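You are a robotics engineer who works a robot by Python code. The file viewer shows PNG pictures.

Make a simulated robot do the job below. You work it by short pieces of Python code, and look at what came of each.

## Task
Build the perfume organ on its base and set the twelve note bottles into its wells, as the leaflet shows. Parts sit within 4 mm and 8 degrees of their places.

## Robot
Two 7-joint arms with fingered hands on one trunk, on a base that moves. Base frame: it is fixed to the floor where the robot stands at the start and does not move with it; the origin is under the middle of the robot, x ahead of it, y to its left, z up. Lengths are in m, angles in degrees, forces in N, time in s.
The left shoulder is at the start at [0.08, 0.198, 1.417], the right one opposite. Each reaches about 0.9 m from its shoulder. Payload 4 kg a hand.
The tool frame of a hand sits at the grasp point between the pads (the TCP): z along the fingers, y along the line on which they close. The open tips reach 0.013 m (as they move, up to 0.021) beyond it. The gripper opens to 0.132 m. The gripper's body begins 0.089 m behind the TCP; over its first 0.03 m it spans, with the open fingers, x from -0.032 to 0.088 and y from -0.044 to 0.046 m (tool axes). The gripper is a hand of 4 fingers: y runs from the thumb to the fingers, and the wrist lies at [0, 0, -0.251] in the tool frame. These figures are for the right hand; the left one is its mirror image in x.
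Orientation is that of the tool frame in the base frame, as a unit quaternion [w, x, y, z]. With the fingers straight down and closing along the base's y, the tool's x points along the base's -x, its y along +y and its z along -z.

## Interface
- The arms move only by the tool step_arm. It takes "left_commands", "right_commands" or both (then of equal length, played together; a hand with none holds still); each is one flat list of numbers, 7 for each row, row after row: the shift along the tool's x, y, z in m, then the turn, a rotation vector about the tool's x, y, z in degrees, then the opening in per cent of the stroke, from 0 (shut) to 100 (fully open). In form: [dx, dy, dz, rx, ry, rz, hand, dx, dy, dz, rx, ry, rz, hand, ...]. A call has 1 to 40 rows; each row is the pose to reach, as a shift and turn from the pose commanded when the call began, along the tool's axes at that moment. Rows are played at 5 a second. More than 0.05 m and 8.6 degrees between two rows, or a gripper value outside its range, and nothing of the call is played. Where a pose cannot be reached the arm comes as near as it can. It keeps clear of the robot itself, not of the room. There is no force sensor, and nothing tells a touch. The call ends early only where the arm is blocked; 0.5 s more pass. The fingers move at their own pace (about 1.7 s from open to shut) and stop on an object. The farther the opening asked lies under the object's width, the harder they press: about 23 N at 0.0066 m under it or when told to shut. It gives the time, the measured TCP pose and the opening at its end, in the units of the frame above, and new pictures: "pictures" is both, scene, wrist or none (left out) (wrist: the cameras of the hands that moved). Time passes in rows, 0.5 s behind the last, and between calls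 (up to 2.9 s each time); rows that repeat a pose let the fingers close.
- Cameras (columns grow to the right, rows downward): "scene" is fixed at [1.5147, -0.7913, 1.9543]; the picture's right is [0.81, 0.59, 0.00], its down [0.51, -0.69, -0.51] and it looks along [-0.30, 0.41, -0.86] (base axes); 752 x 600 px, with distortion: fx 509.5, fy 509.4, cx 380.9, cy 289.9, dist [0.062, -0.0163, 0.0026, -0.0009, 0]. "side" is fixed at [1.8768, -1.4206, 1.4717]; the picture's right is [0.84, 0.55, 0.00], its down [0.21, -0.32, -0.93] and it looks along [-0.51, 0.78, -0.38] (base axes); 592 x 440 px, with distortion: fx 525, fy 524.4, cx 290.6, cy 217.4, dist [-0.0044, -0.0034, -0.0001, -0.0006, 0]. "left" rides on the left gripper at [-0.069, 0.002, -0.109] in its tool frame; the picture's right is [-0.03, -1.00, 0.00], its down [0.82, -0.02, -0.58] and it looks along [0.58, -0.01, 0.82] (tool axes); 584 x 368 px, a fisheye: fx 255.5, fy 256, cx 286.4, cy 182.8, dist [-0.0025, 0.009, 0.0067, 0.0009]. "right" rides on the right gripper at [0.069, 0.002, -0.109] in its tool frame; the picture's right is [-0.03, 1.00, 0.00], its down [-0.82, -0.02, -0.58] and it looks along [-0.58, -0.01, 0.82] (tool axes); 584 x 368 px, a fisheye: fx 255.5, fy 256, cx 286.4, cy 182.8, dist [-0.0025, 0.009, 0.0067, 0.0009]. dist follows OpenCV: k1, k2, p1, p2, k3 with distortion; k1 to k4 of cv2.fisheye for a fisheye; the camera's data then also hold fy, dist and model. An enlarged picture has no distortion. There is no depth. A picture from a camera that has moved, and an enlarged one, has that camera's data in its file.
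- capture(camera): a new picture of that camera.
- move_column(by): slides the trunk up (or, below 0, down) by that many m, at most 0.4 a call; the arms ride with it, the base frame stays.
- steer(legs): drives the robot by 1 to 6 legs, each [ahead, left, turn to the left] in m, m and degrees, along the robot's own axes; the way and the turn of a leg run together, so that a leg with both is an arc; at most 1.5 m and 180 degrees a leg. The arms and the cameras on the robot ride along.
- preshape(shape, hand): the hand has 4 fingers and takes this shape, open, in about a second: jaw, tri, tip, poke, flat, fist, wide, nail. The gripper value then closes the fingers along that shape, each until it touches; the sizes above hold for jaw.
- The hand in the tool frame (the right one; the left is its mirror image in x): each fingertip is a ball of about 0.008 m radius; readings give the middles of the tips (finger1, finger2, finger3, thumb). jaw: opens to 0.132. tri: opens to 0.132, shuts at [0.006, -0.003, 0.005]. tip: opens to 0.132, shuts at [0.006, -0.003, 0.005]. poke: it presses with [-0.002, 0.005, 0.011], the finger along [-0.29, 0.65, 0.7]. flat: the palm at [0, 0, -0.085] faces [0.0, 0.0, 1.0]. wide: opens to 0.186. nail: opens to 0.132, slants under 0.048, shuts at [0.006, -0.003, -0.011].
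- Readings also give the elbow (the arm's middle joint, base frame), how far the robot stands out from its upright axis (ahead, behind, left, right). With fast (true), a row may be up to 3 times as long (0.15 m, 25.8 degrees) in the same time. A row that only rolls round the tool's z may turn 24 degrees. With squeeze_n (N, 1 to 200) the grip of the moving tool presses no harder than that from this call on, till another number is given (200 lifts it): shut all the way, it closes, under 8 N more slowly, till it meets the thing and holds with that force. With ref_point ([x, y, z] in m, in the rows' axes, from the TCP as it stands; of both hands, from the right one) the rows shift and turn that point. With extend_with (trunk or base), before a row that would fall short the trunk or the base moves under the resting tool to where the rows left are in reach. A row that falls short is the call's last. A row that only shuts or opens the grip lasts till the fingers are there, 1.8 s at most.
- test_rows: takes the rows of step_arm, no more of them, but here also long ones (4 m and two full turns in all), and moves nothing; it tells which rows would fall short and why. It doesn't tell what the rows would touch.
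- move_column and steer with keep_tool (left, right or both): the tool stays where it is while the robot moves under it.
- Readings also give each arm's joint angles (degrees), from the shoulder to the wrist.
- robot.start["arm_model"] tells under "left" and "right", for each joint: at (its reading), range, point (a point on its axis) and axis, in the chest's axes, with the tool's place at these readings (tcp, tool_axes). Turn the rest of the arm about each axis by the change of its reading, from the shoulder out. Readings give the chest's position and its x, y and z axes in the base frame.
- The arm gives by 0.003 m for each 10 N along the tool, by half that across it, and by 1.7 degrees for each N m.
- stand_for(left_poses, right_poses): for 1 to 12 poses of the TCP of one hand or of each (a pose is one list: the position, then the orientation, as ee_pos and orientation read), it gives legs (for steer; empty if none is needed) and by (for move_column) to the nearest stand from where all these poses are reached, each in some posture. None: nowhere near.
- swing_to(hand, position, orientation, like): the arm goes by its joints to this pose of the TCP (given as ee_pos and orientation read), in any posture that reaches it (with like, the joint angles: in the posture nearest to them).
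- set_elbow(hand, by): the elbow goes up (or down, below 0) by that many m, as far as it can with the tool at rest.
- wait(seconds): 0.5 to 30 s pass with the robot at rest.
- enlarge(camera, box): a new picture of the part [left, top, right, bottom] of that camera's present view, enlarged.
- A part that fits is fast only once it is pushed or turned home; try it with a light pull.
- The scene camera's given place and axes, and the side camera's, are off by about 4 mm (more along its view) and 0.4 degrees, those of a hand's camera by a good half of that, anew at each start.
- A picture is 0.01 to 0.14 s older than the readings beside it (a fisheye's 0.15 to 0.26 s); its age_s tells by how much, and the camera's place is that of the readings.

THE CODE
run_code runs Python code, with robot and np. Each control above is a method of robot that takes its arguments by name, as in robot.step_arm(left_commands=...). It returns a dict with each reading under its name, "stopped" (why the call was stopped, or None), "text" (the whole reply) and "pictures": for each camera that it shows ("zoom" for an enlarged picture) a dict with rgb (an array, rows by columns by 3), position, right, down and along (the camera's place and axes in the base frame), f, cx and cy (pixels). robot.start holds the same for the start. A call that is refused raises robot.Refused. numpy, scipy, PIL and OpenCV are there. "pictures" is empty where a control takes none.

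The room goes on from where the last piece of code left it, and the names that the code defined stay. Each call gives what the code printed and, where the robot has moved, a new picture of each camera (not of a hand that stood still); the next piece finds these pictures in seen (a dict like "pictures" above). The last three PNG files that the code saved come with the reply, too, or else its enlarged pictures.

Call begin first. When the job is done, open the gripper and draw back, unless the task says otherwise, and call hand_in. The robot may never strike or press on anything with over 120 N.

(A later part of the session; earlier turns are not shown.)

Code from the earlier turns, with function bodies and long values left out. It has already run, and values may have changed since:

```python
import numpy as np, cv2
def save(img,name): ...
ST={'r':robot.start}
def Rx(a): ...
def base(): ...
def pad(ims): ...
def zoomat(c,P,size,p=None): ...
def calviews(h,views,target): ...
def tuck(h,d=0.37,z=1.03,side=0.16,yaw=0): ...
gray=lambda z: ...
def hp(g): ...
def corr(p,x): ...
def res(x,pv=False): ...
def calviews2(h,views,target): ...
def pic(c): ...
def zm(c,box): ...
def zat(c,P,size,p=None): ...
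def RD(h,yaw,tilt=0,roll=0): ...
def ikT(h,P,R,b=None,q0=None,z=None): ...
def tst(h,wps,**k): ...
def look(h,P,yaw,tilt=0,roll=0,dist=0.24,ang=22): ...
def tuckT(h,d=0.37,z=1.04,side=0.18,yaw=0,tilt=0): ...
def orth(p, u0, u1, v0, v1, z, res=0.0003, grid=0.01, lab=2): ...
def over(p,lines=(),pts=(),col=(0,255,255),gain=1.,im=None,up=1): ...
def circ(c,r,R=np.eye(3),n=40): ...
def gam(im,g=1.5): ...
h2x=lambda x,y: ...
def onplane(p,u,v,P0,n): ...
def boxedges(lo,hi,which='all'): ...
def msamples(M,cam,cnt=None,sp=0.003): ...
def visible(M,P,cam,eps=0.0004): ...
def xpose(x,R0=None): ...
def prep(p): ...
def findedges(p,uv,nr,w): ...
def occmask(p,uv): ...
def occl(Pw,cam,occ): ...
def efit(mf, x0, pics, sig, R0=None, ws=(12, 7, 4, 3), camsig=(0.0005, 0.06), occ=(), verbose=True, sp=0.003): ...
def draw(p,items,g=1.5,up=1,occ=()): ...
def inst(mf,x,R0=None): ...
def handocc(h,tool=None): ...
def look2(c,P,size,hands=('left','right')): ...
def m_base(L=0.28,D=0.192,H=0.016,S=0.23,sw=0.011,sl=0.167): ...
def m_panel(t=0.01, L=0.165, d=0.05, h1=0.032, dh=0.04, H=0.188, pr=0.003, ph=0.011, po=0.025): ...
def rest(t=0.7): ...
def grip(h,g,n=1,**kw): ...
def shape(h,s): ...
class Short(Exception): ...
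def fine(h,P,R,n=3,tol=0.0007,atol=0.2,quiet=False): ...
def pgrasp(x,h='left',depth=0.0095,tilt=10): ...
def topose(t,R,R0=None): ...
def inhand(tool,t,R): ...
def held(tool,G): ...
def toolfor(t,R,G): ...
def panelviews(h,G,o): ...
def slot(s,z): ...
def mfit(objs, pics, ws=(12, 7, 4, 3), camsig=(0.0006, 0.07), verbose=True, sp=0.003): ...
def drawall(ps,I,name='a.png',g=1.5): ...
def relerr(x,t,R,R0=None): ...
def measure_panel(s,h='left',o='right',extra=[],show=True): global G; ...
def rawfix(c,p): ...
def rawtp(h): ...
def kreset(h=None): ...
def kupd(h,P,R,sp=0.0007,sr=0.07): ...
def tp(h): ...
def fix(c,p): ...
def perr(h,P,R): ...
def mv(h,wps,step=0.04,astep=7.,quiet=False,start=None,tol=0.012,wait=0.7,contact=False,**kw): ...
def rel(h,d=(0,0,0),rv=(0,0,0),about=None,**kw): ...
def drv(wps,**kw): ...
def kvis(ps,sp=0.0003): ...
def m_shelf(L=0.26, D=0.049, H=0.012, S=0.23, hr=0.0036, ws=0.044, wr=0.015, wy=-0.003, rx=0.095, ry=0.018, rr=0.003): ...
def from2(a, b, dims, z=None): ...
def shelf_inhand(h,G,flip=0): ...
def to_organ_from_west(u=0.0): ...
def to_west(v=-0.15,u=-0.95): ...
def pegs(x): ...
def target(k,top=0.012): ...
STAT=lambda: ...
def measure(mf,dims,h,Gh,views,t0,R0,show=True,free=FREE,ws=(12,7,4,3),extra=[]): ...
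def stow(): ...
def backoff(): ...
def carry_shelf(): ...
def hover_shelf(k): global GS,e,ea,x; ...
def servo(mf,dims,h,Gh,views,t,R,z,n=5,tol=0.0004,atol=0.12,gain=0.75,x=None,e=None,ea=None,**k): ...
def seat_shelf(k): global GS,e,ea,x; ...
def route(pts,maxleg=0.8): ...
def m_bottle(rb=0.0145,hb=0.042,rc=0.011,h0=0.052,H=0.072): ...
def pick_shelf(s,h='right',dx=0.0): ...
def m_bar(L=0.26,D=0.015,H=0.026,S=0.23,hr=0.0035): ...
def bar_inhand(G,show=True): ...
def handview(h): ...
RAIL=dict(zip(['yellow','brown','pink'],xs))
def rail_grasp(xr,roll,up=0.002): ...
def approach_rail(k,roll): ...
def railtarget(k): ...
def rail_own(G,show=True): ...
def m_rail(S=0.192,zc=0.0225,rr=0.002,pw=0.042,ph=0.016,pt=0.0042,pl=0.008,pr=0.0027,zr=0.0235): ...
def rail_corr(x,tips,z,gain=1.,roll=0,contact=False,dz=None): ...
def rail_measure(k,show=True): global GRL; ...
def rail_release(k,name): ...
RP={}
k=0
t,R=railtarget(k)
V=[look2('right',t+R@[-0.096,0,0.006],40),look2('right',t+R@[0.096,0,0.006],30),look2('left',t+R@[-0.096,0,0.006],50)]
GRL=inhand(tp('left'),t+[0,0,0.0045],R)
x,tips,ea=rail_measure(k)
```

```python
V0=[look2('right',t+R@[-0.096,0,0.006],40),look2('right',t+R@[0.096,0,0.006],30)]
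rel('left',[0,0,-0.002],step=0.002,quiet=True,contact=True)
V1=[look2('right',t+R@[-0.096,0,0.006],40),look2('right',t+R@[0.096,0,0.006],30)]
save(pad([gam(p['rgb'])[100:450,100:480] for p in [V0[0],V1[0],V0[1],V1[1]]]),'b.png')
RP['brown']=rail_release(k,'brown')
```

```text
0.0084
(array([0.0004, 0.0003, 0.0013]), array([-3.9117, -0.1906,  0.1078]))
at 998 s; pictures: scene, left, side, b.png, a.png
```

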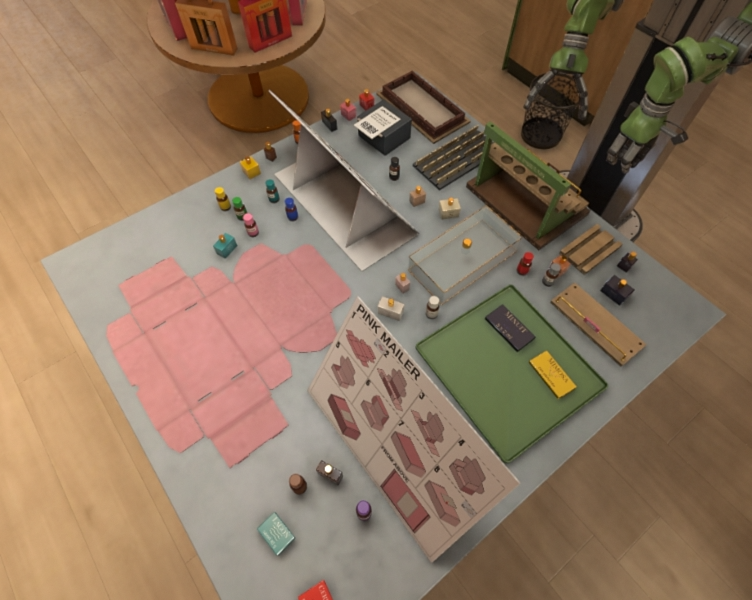

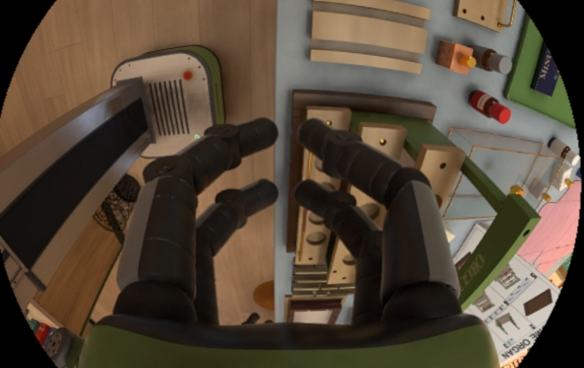

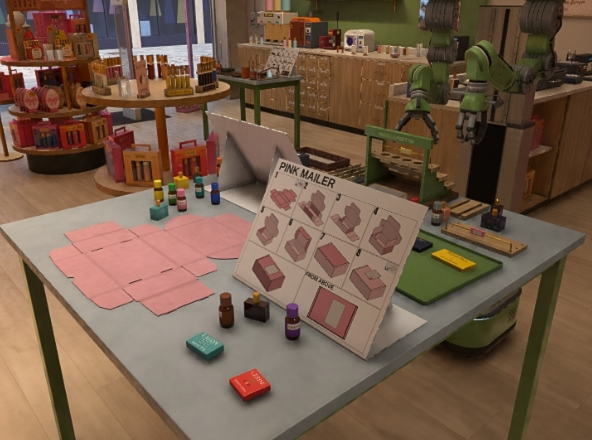

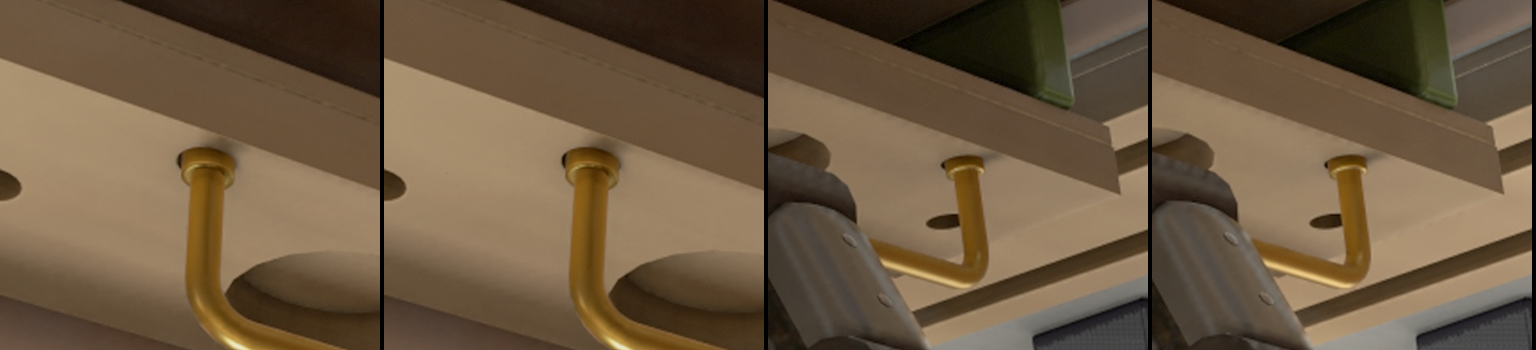

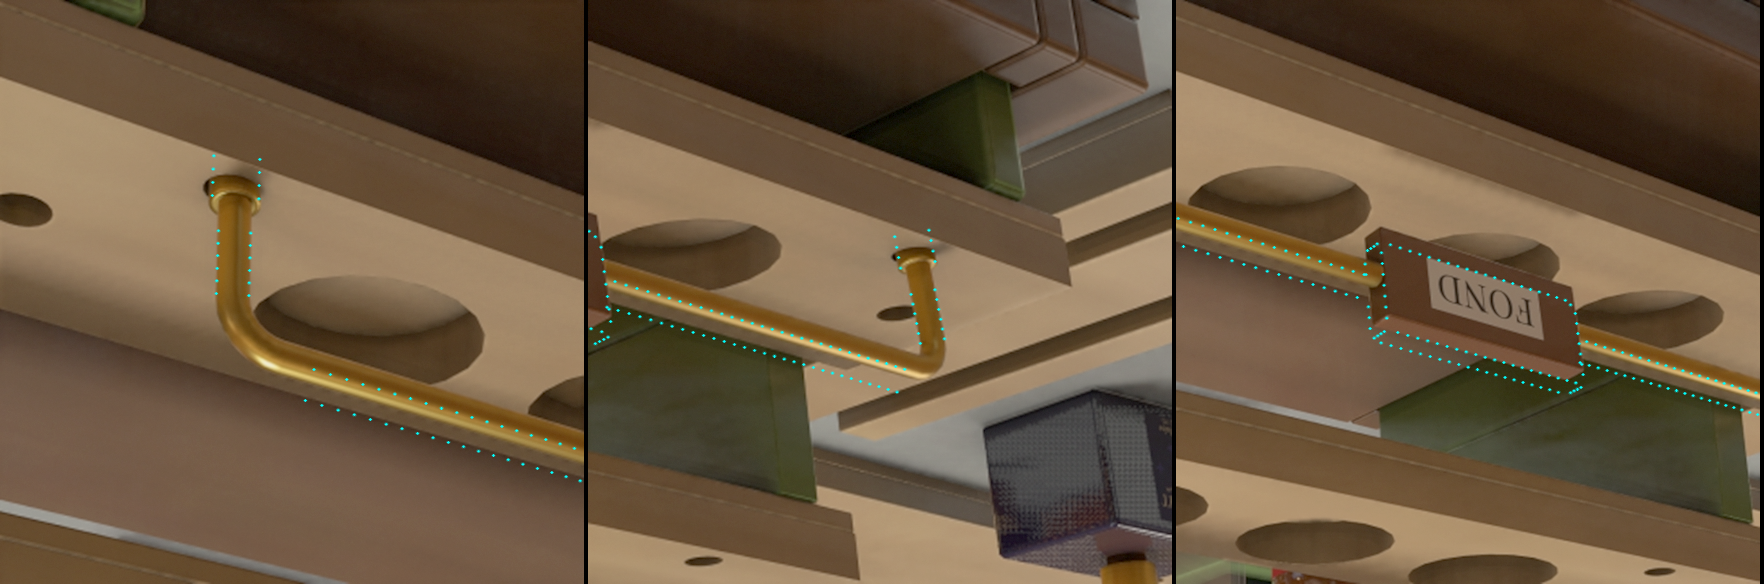

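```python
P,R=tp('right'); mv('right',[([-0.075,0.68,1.085],R)],quiet=True)
P,R=tp('left'); mv('left',[([0.17,0.69,1.06],R)],quiet=True)
drv([(0.28,0.97,-90)])
print(base(), tp('left')[0], tp('right')[0])
Pg,Rg=approach_rail('pink',5)
```

```text
[  0.2841   0.9688 -89.25  ] [0.4735 0.5618 1.0597] [0.2315 0.5526 1.0862]
left at [0.4198 0.3098 0.9365] err mm [ 0.6 -2.1  0.9] deg [-0.3 -0.2 -0.3] w 0.0121 q [ -7.  34.  21.  37. 146. 105. -28.]
pose corr [-0.8 -0.5  0.3]
left at [0.4195 0.3103 0.9157] err mm [ 0.4 -1.5 -0.9] deg [0.1 0.2 0.1] w 0.0121 q [ -7.  36.  18.  35. 149. 100. -26.]
pose corr [ 0.5 -0.5 -1. ]
left at [0.4182 0.3127 0.901 ] err mm [-1.   0.8  0.4] deg [0.1 0.2 0.1] w 0.0121 q [ -7.  37.  15.  34. 150.  97. -24.]
at 1016 s; pictures: scene, right, left, side, a.png
```

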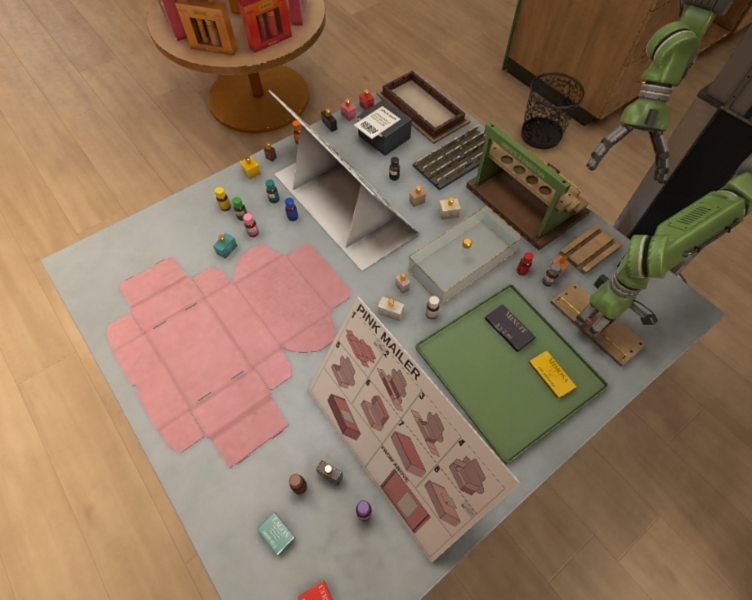

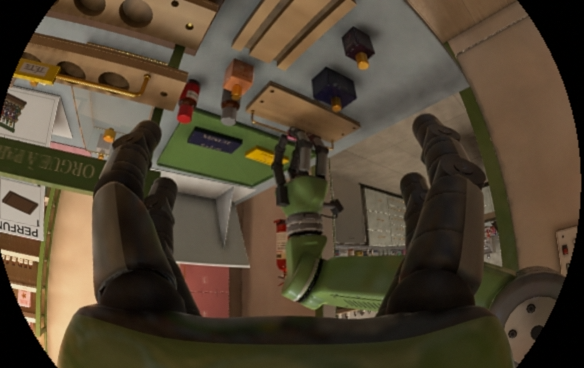

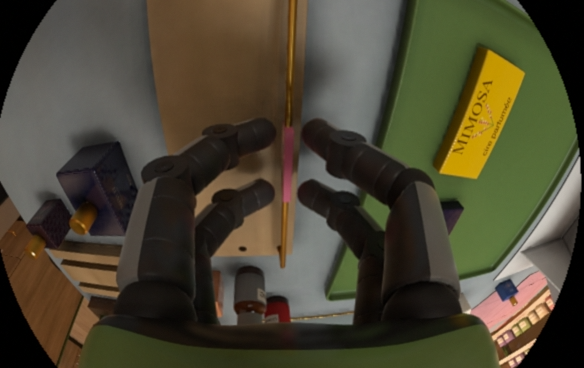

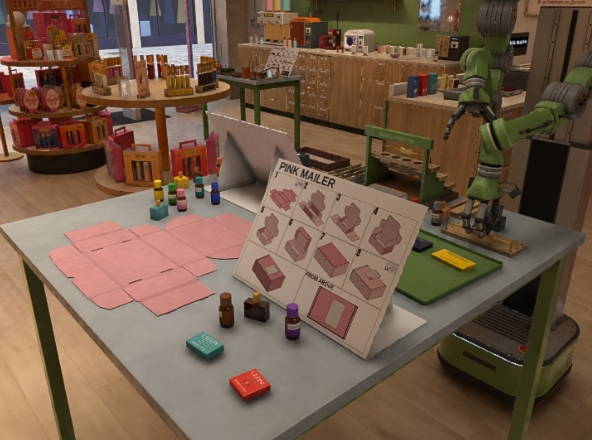

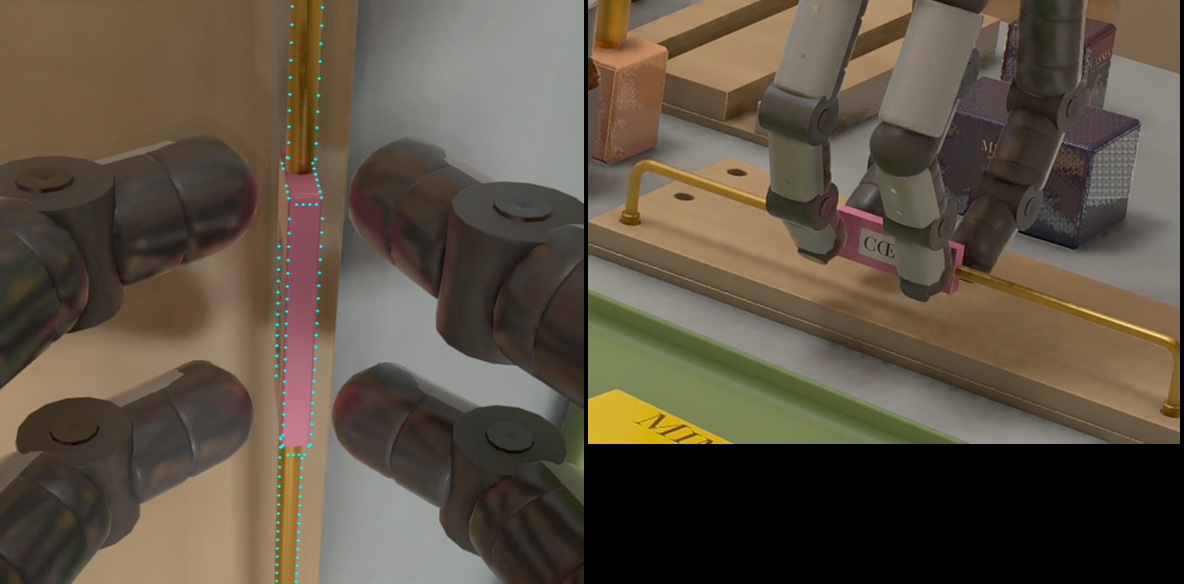

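```python
grip('left',0,squeeze_n=14); print(ST['r']['left_grip_width'])
GRL=inhand(tp('left'),*xpose(RAIL['pink']))
rel('left',[0,0,0.02],step=0.004)
GRL=rail_own(GRL); print(GRL)
P,R=tp('left')
mv('left',[(P+[0,0,0.06],R),([0.42,0.45,1.04],R),([0.44,0.58,1.06],R)],step=0.03,quiet=True)
drv([(-0.02,1.045,-90)]); print(base(),tp('left')[0],tp('right')[0])
```

```text
0.0
left at [0.4203 0.313  0.9207] err mm [ 1.3  1.  -0. ] deg [-0.1  0.   0.1] w 0.0 q [ -7.  34.  19.  36. 148. 102. -26.]
obj 0 [ 0.4196  0.3117  0.891  -2.1383  0.3926 -0.8256] sd [0.61 0.12 0.8  0.31 0.68 0.06]
   obj 0 n [44, 41] med [0.31, 0.39]
(array([-0.0004,  0.0021,  0.0296]), array([[-1.    , -0.0019, -0.0043],
       [-0.0017,  0.9988, -0.0495],
       [ 0.0044, -0.0495, -0.9988]]))
[ -0.0116   1.0421 -90.25  ] [0.1366 0.6559 1.0593] [-0.0733  0.6304  1.0861]
at 1028 s; pictures: scene, right, left, side, a.png
```

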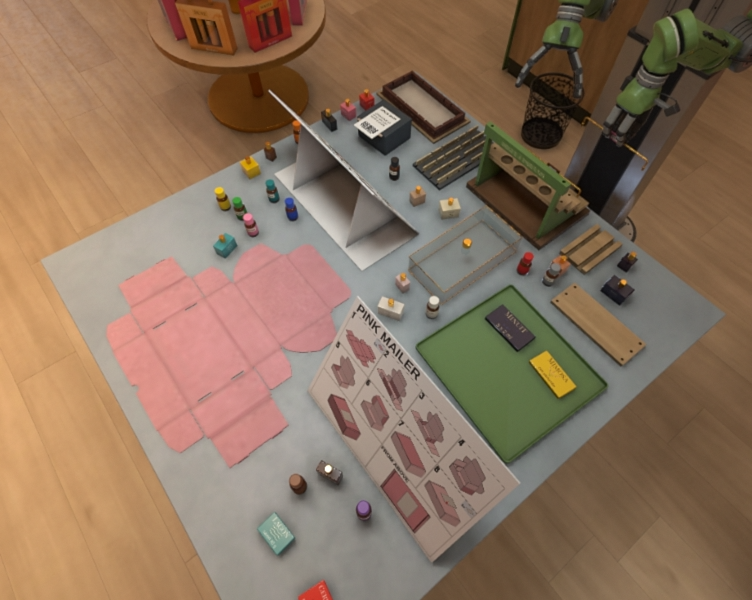

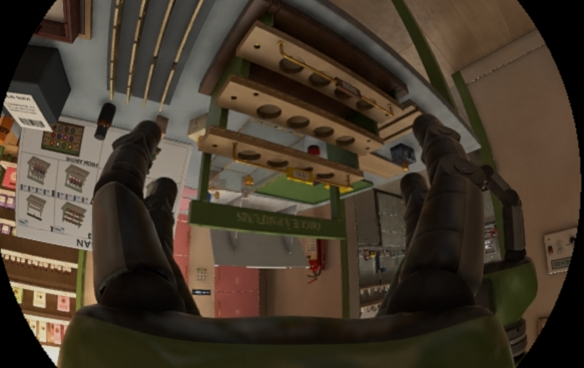

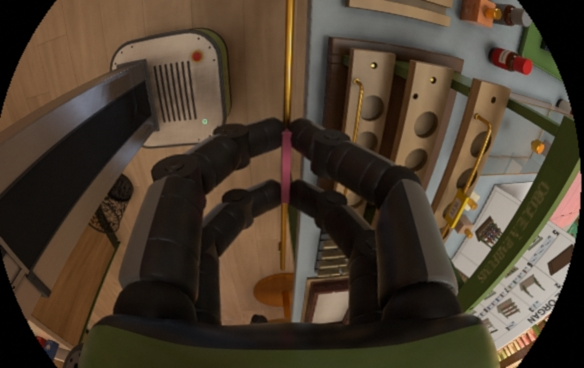

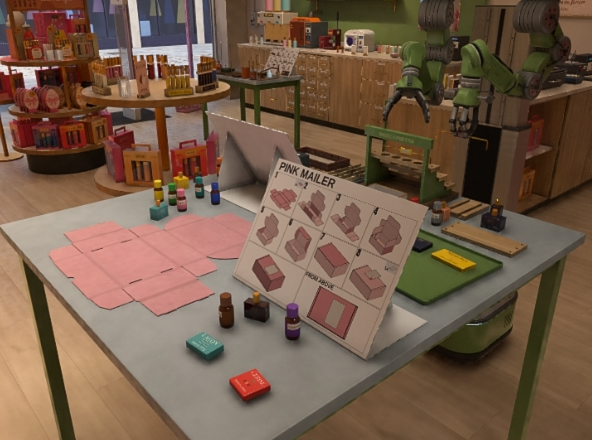

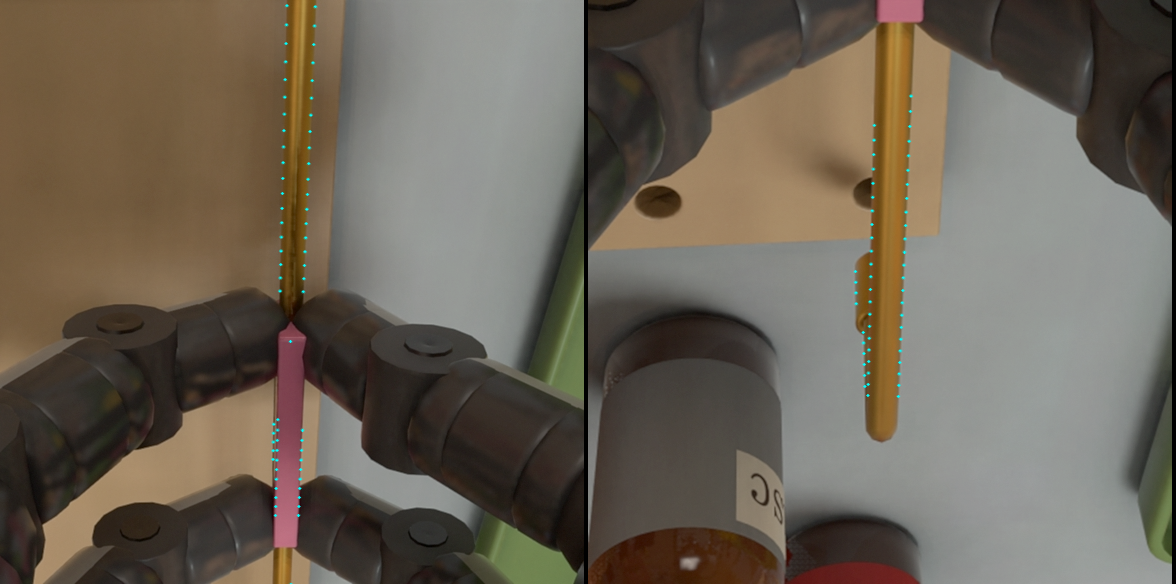

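```python
k=1; t,R=railtarget(k); print(t)
Pw,Rw=look('right',t+[-0.04,0,0.01],-55,tilt=35,dist=0.28,ang=27); print(Pw)
mv('right',[(Pw,Rw)],step=0.03)
Ph,Rh=toolfor(t+[0,0.012,0.02],R@Rx(-1.5),GRL)
mv('left',[(Ph+[0,0.03,0.03],Rh),(Ph,Rh)],step=0.02)
GRL=rail_own(GRL,show=False)
x,tips,ea=rail_measure(k)
```

```text
[0.0526 0.522  0.9522]
[-0.0637  0.6282  1.043 ]
right at [-0.065   0.6283  1.0416] err mm [-1.3  0.1 -1.4] deg [-0.2  0.  -0.2] w 0.1308 q [-17. -28.  28. 125. 155. 110.  40.]
left at [0.0524 0.5343 1.0017] err mm [ 0.3  0.1 -0.2] deg [-0.2  0.2  0.1] w 0.0 q [-17.  -7.  57.  61. 128. 136. -34.]
obj 0 [ 0.0531  0.5336  0.9718 -1.8698  1.0499 -0.488 ] sd [0.59 0.13 0.8  0.33 0.68 0.06]
   obj 0 n [47, 41] med [0.38, 0.64]
pin tips mm [[-0.4, 11.5, 13.2], [-0.4, 12.7, 9.7]] deg [-1.7  1.1  0.4]
at 1033 s; pictures: scene, right, left, side, a.png
```

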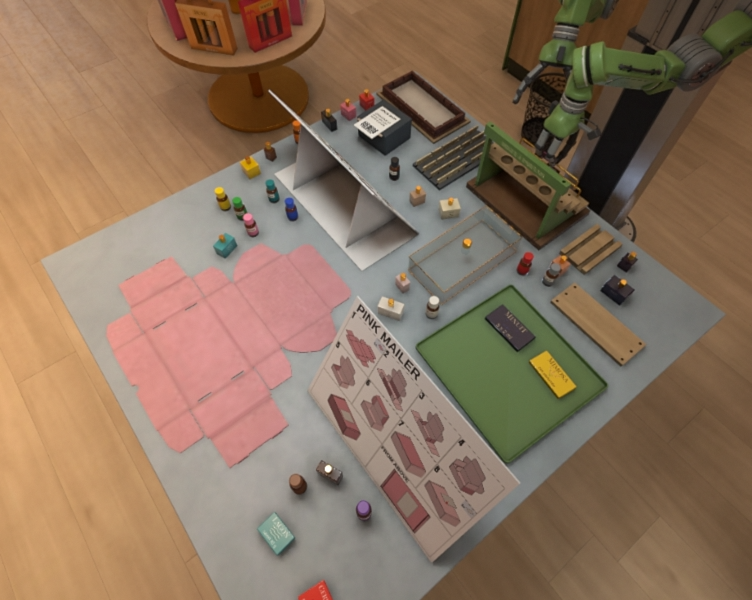

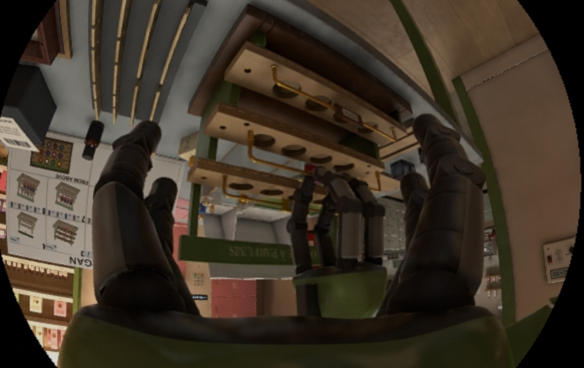

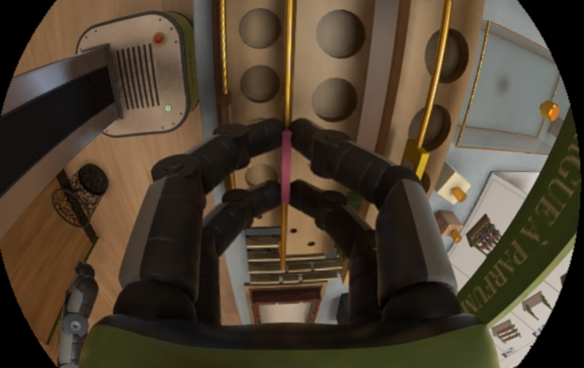

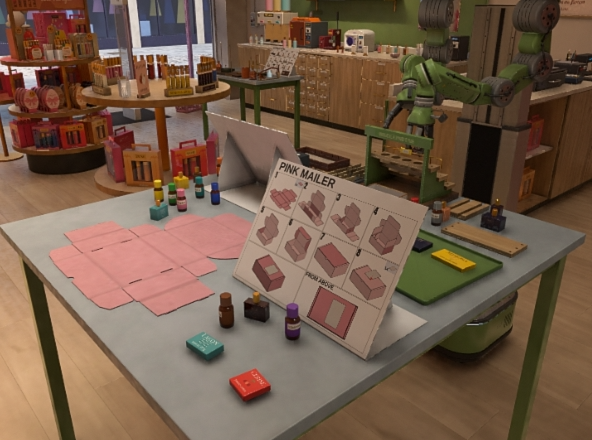

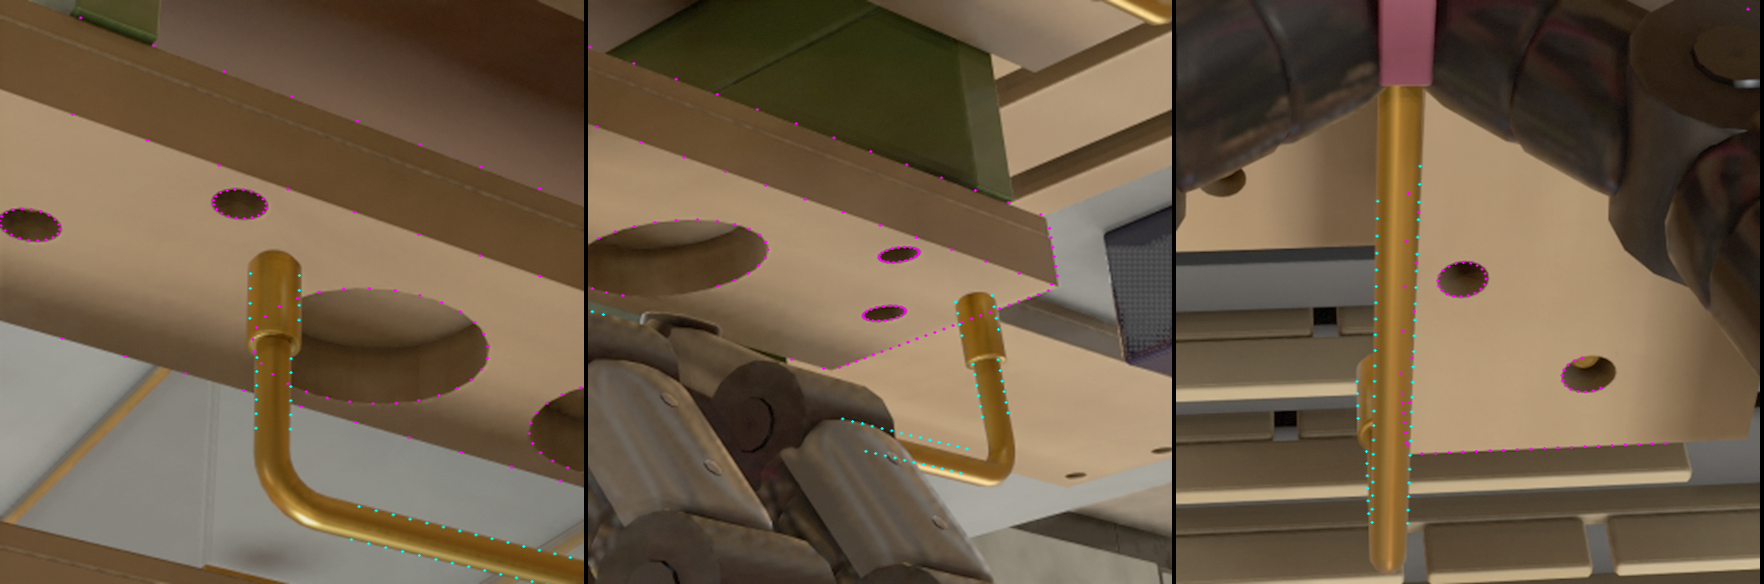

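```python
x2=x.copy(); x2[4]=0.0; x2[2]+=0.0012; GRL=inhand(tp('left'),*xpose(x2))
x,tips,ea=rail_measure(k,show=False)
rail_corr(x,tips,0.005,gain=0.9); x,tips,ea=rail_measure(k)
for i in range(4):
    if np.abs(tips[:,:2]).max()<0.0005 and tips[:,2].mean()<0.003: break
    rail_corr(x,tips,0.002,gain=0.5); x,tips,ea=rail_measure(k)
```

```text
pin tips mm [[-0.3, 11.5, 13.0], [-0.3, 12.9, 11.0]] deg [-1.7  0.6  0.4]
pin tips mm [[0.4, 0.4, 6.4], [0.4, 0.7, 4.2]] deg [-1.4  0.7  0.1]
pin tips mm [[1.5, 0.5, 2.2], [1.5, 0.8, 2.3]] deg [-1.4 -0.   0.1]
pin tips mm [[0.4, 0.1, 1.4], [0.4, 0.3, 1.5]] deg [-1.4 -0.   0.1]
at 1038 s; pictures: scene, left, side, a.png
```

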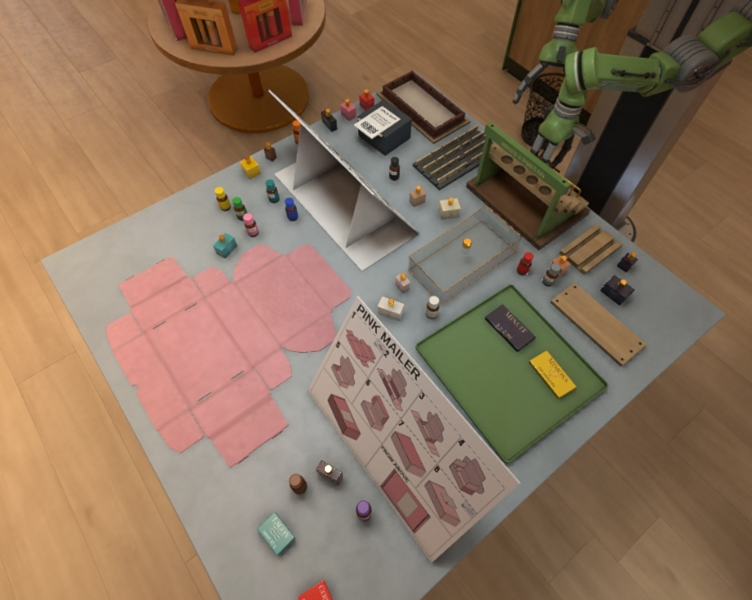

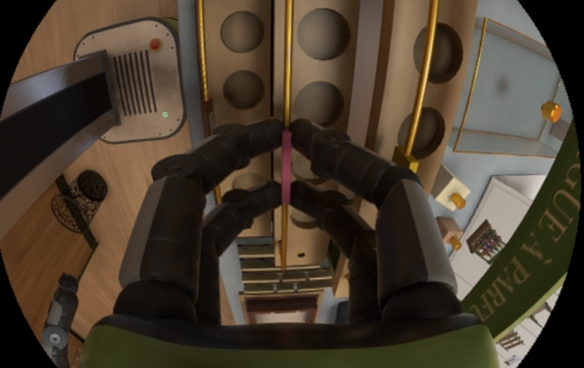

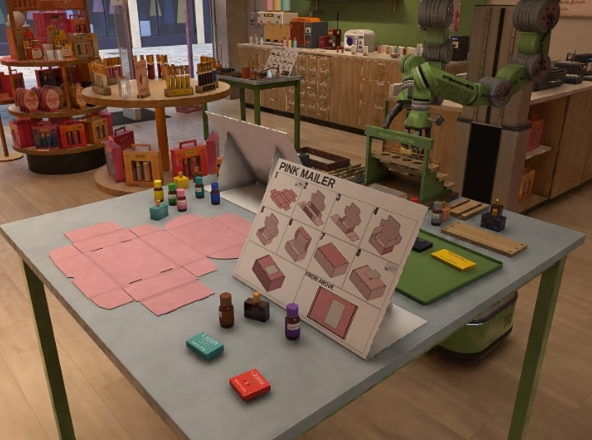

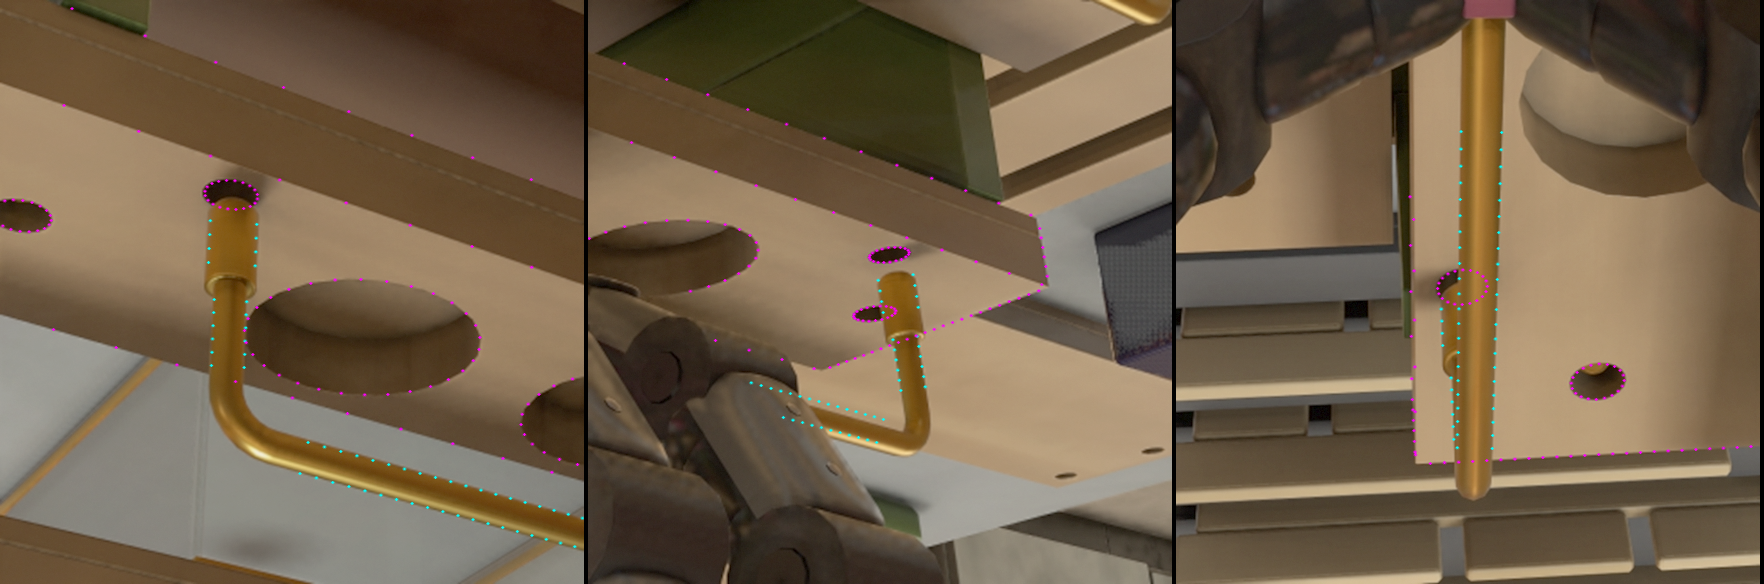

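```python
rel('left',[-0.0002,-0.0001,-0.005],[0,0.25,0],about=t,step=0.002,quiet=True,contact=True)
def pins(k):
    t,R=railtarget(k)
    V=[look2('right',t+R@[-0.096,0,0.006],40),look2('right',t+R@[0.096,0,0.006],30),look2('left',t+R@[-0.096,0,0.006],50)]
    save(pad([gam(p['rgb']) for p in V]),'a.png')
pins(1)
```

```text
at 1039 s; pictures: scene, left, side, a.png
```

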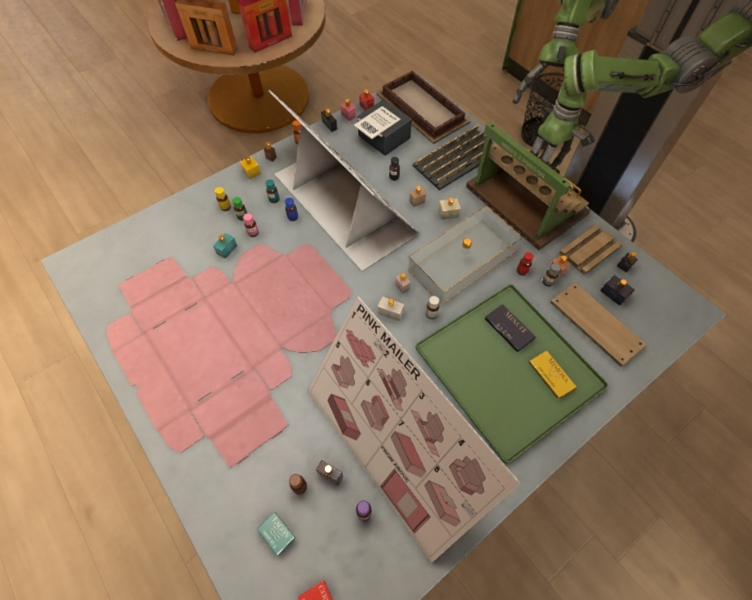

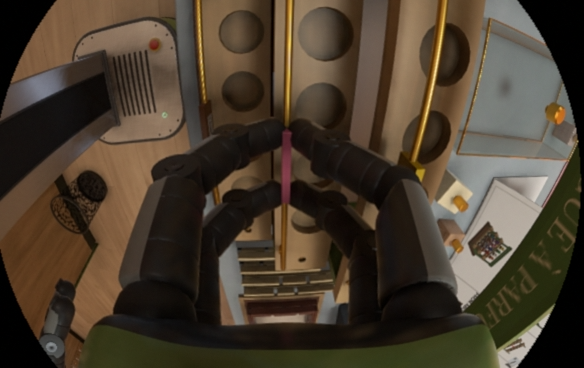

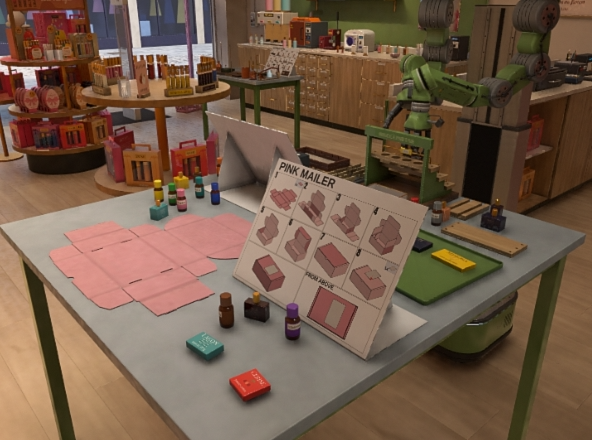

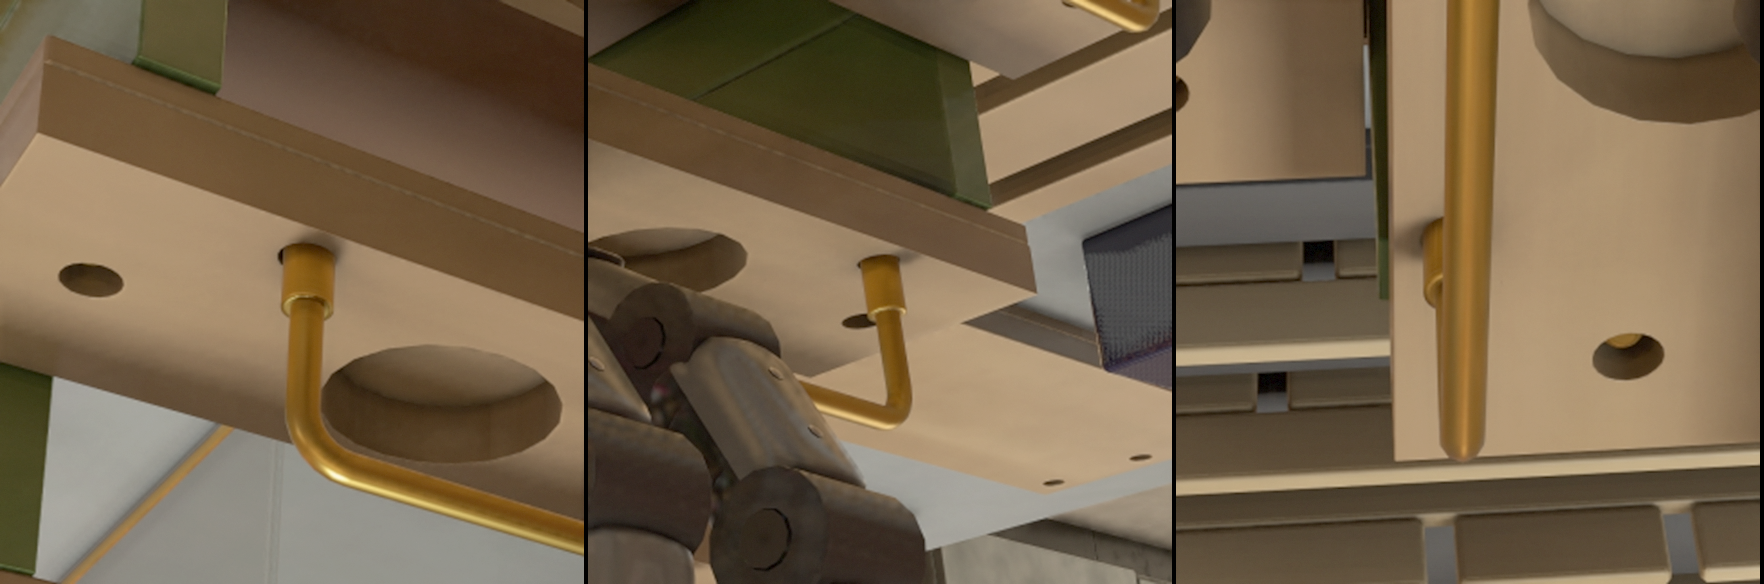

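```python
rel('left',[-0.0002,-0.0002,-0.006],[0,0.2,0],about=t,step=0.002,quiet=True,contact=True)
V0=[look2('right',t+R@[-0.096,0,0.006],40),look2('right',t+R@[0.096,0,0.006],30)]
rel('left',[0,0,-0.002],step=0.002,quiet=True,contact=True)
V1=[look2('right',t+R@[-0.096,0,0.006],40),look2('right',t+R@[0.096,0,0.006],30)]
save(pad([gam(p['rgb'])[100:450,100:480] for p in [V0[0],V1[0],V0[1],V1[1]]]),'b.png')
save(pad([gam(zat('side',t+[0,0,0.03],70)['rgb']),gam(look2('right',t+[0,-0.02,0.05],120)['rgb'])]),'a.png')
```

```text
at 1042 s; pictures: scene, left, side, b.png, a.png
```

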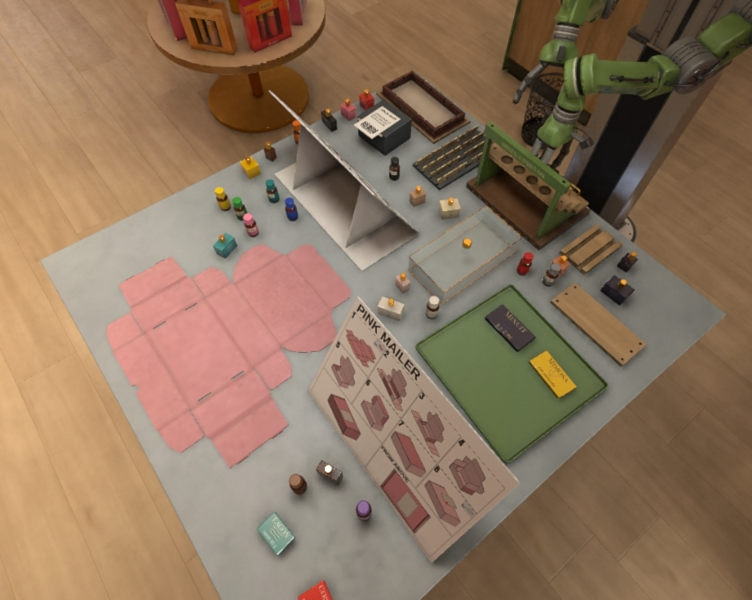

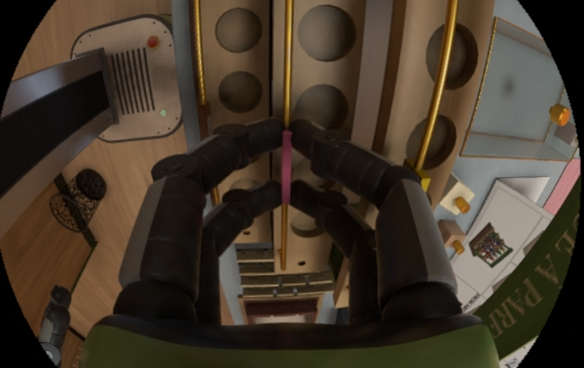

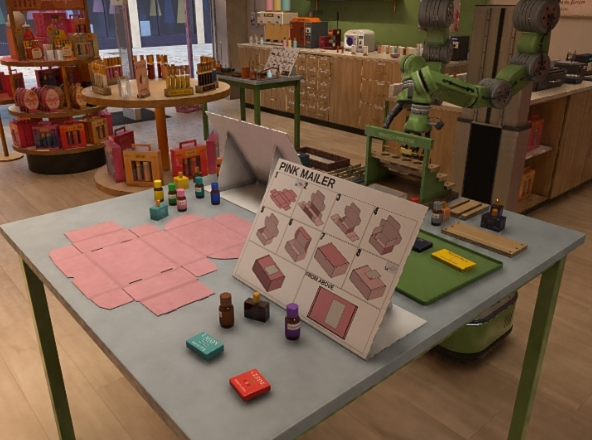

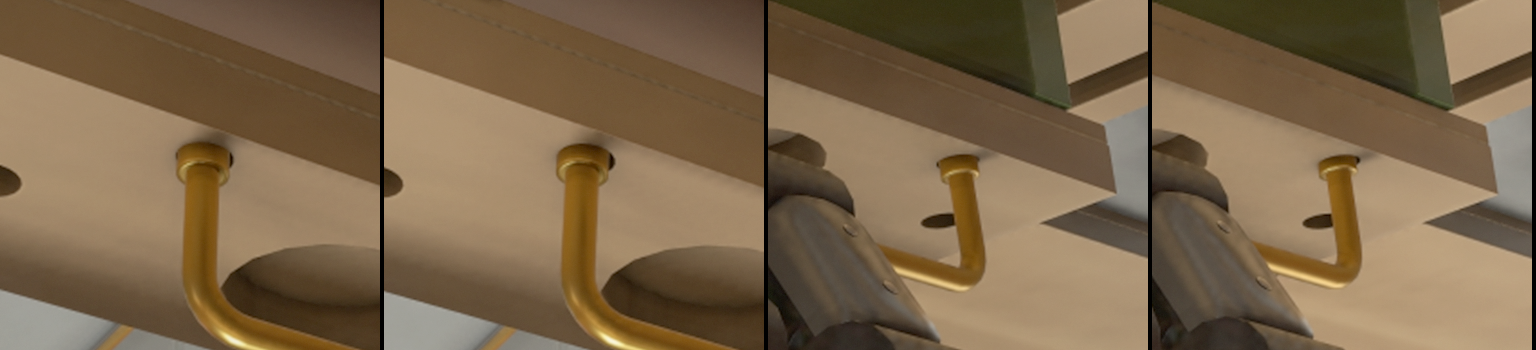

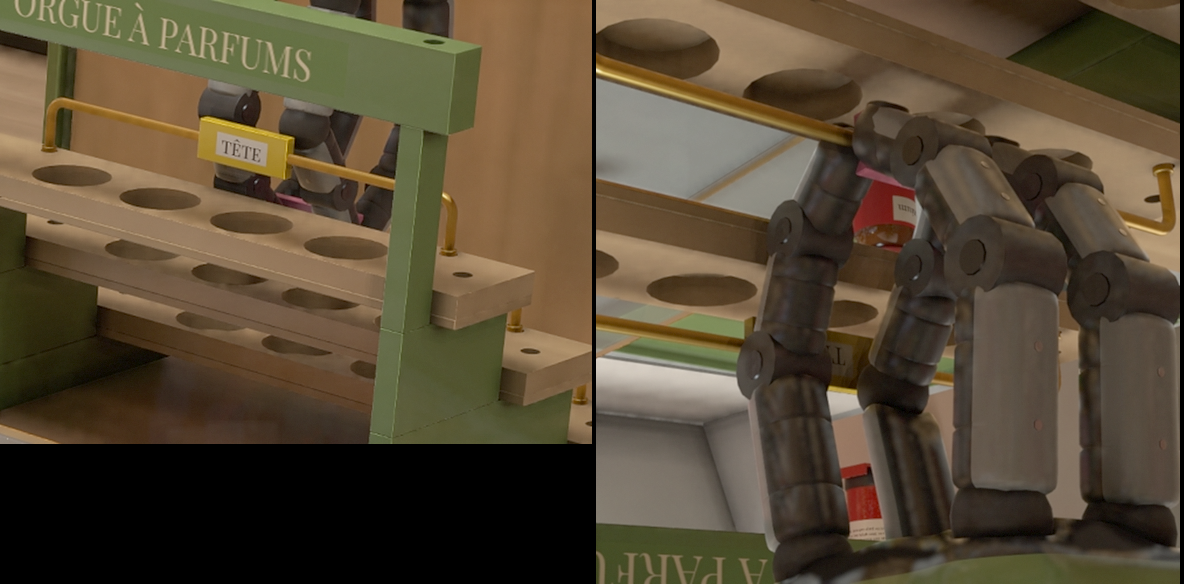

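```python
RP['pink']=rail_release(k,'pink')
```

```text
0.0104
(array([-0.0005, -0.0001, -0.0015]), array([-0.2871,  0.3573,  0.05  ]))
at 1052 s; pictures: scene, left, side, a.png
```

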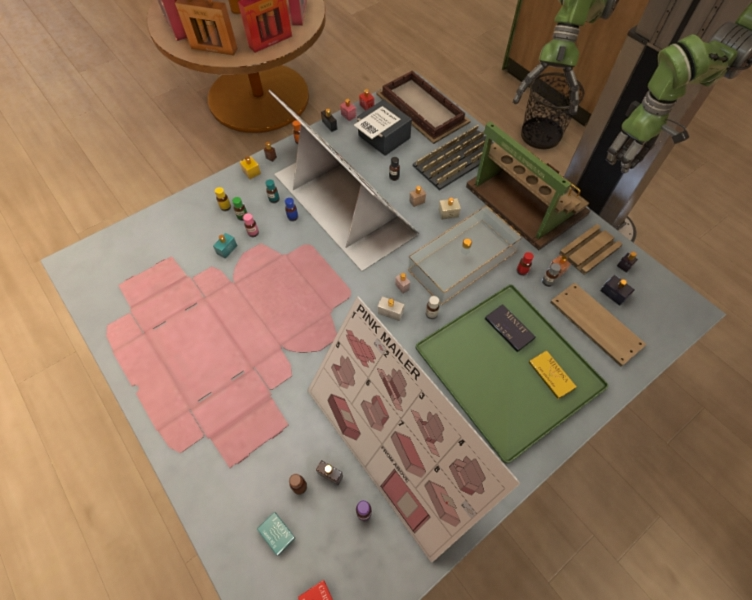

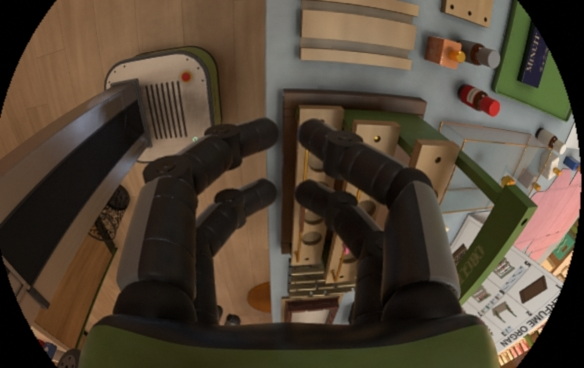

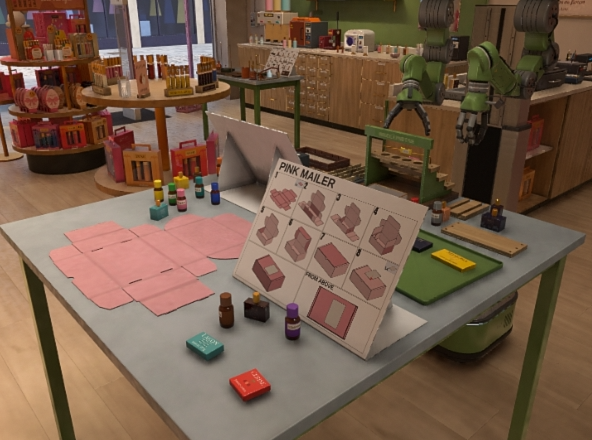

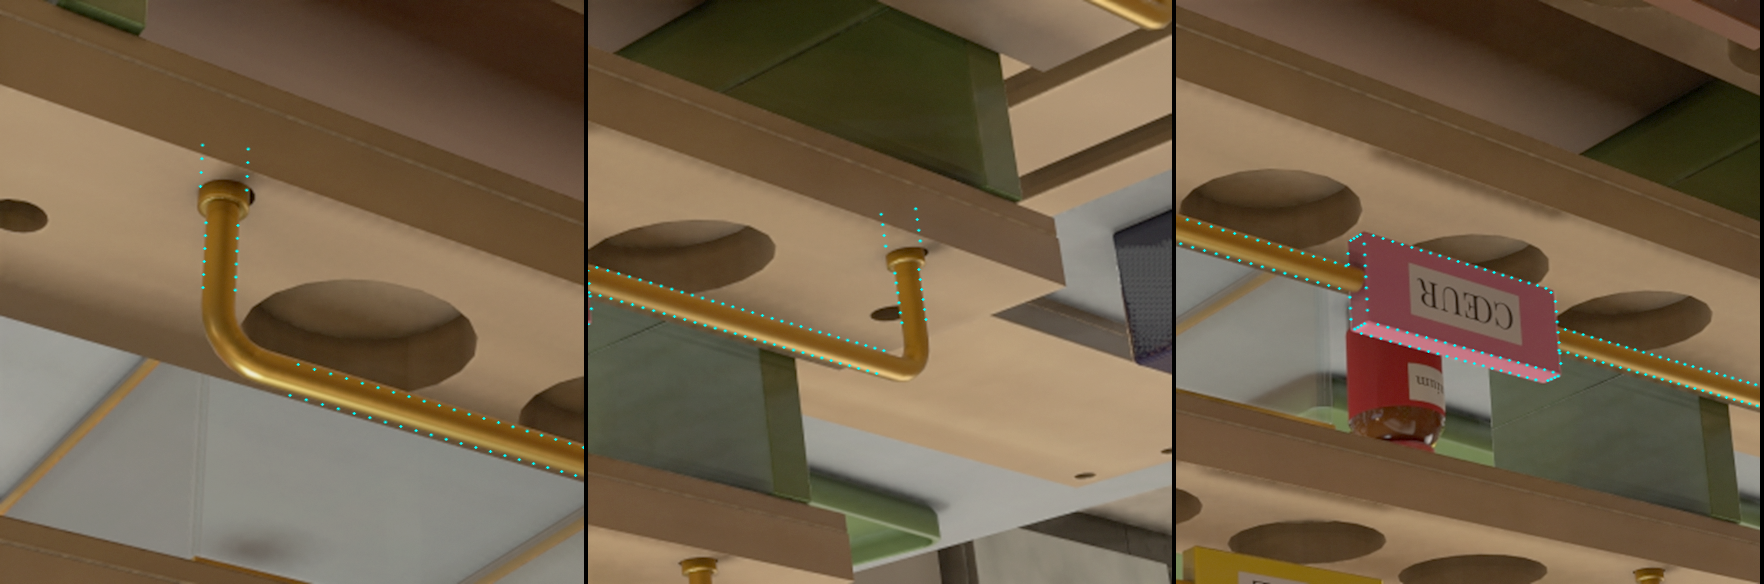

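```python
Pw,Rw=look('right',np.array([-0.27,0.12,0.98]),-100,tilt=45,dist=0.5,ang=22); print(Pw)
try:
    mv('right',[([-0.1,0.64,1.1],tp('right')[1]),([-0.22,0.52,1.12],RD('right',-95,45))])
except Exception as e: print('ERR',e)
ims=[]
for P in ([-0.15,0.16,0.92],[-0.27,0.16,0.92],[-0.39,0.16,0.92]):
    ims.append(look2('right',np.array(P),70)['rgb'][::-1,::-1])
save(pad([gam(i) for i in ims]),'a.png')
save(gam(look2('right',np.array([-0.27,0.12,0.99]),260)['rgb'][::-1,::-1]),'b.png')
```

```text
[-0.2131  0.452   1.1457]
right at [-0.2187  0.5183  1.1214] err mm [ 1.3 -1.7  1.4] deg [ 0.3 -0.   0.5] w 0.1308 q [ -2. -17.  31. 121. 140. 110.  59.]
at 1055 s; pictures: scene, right, side, a.png, b.png
```

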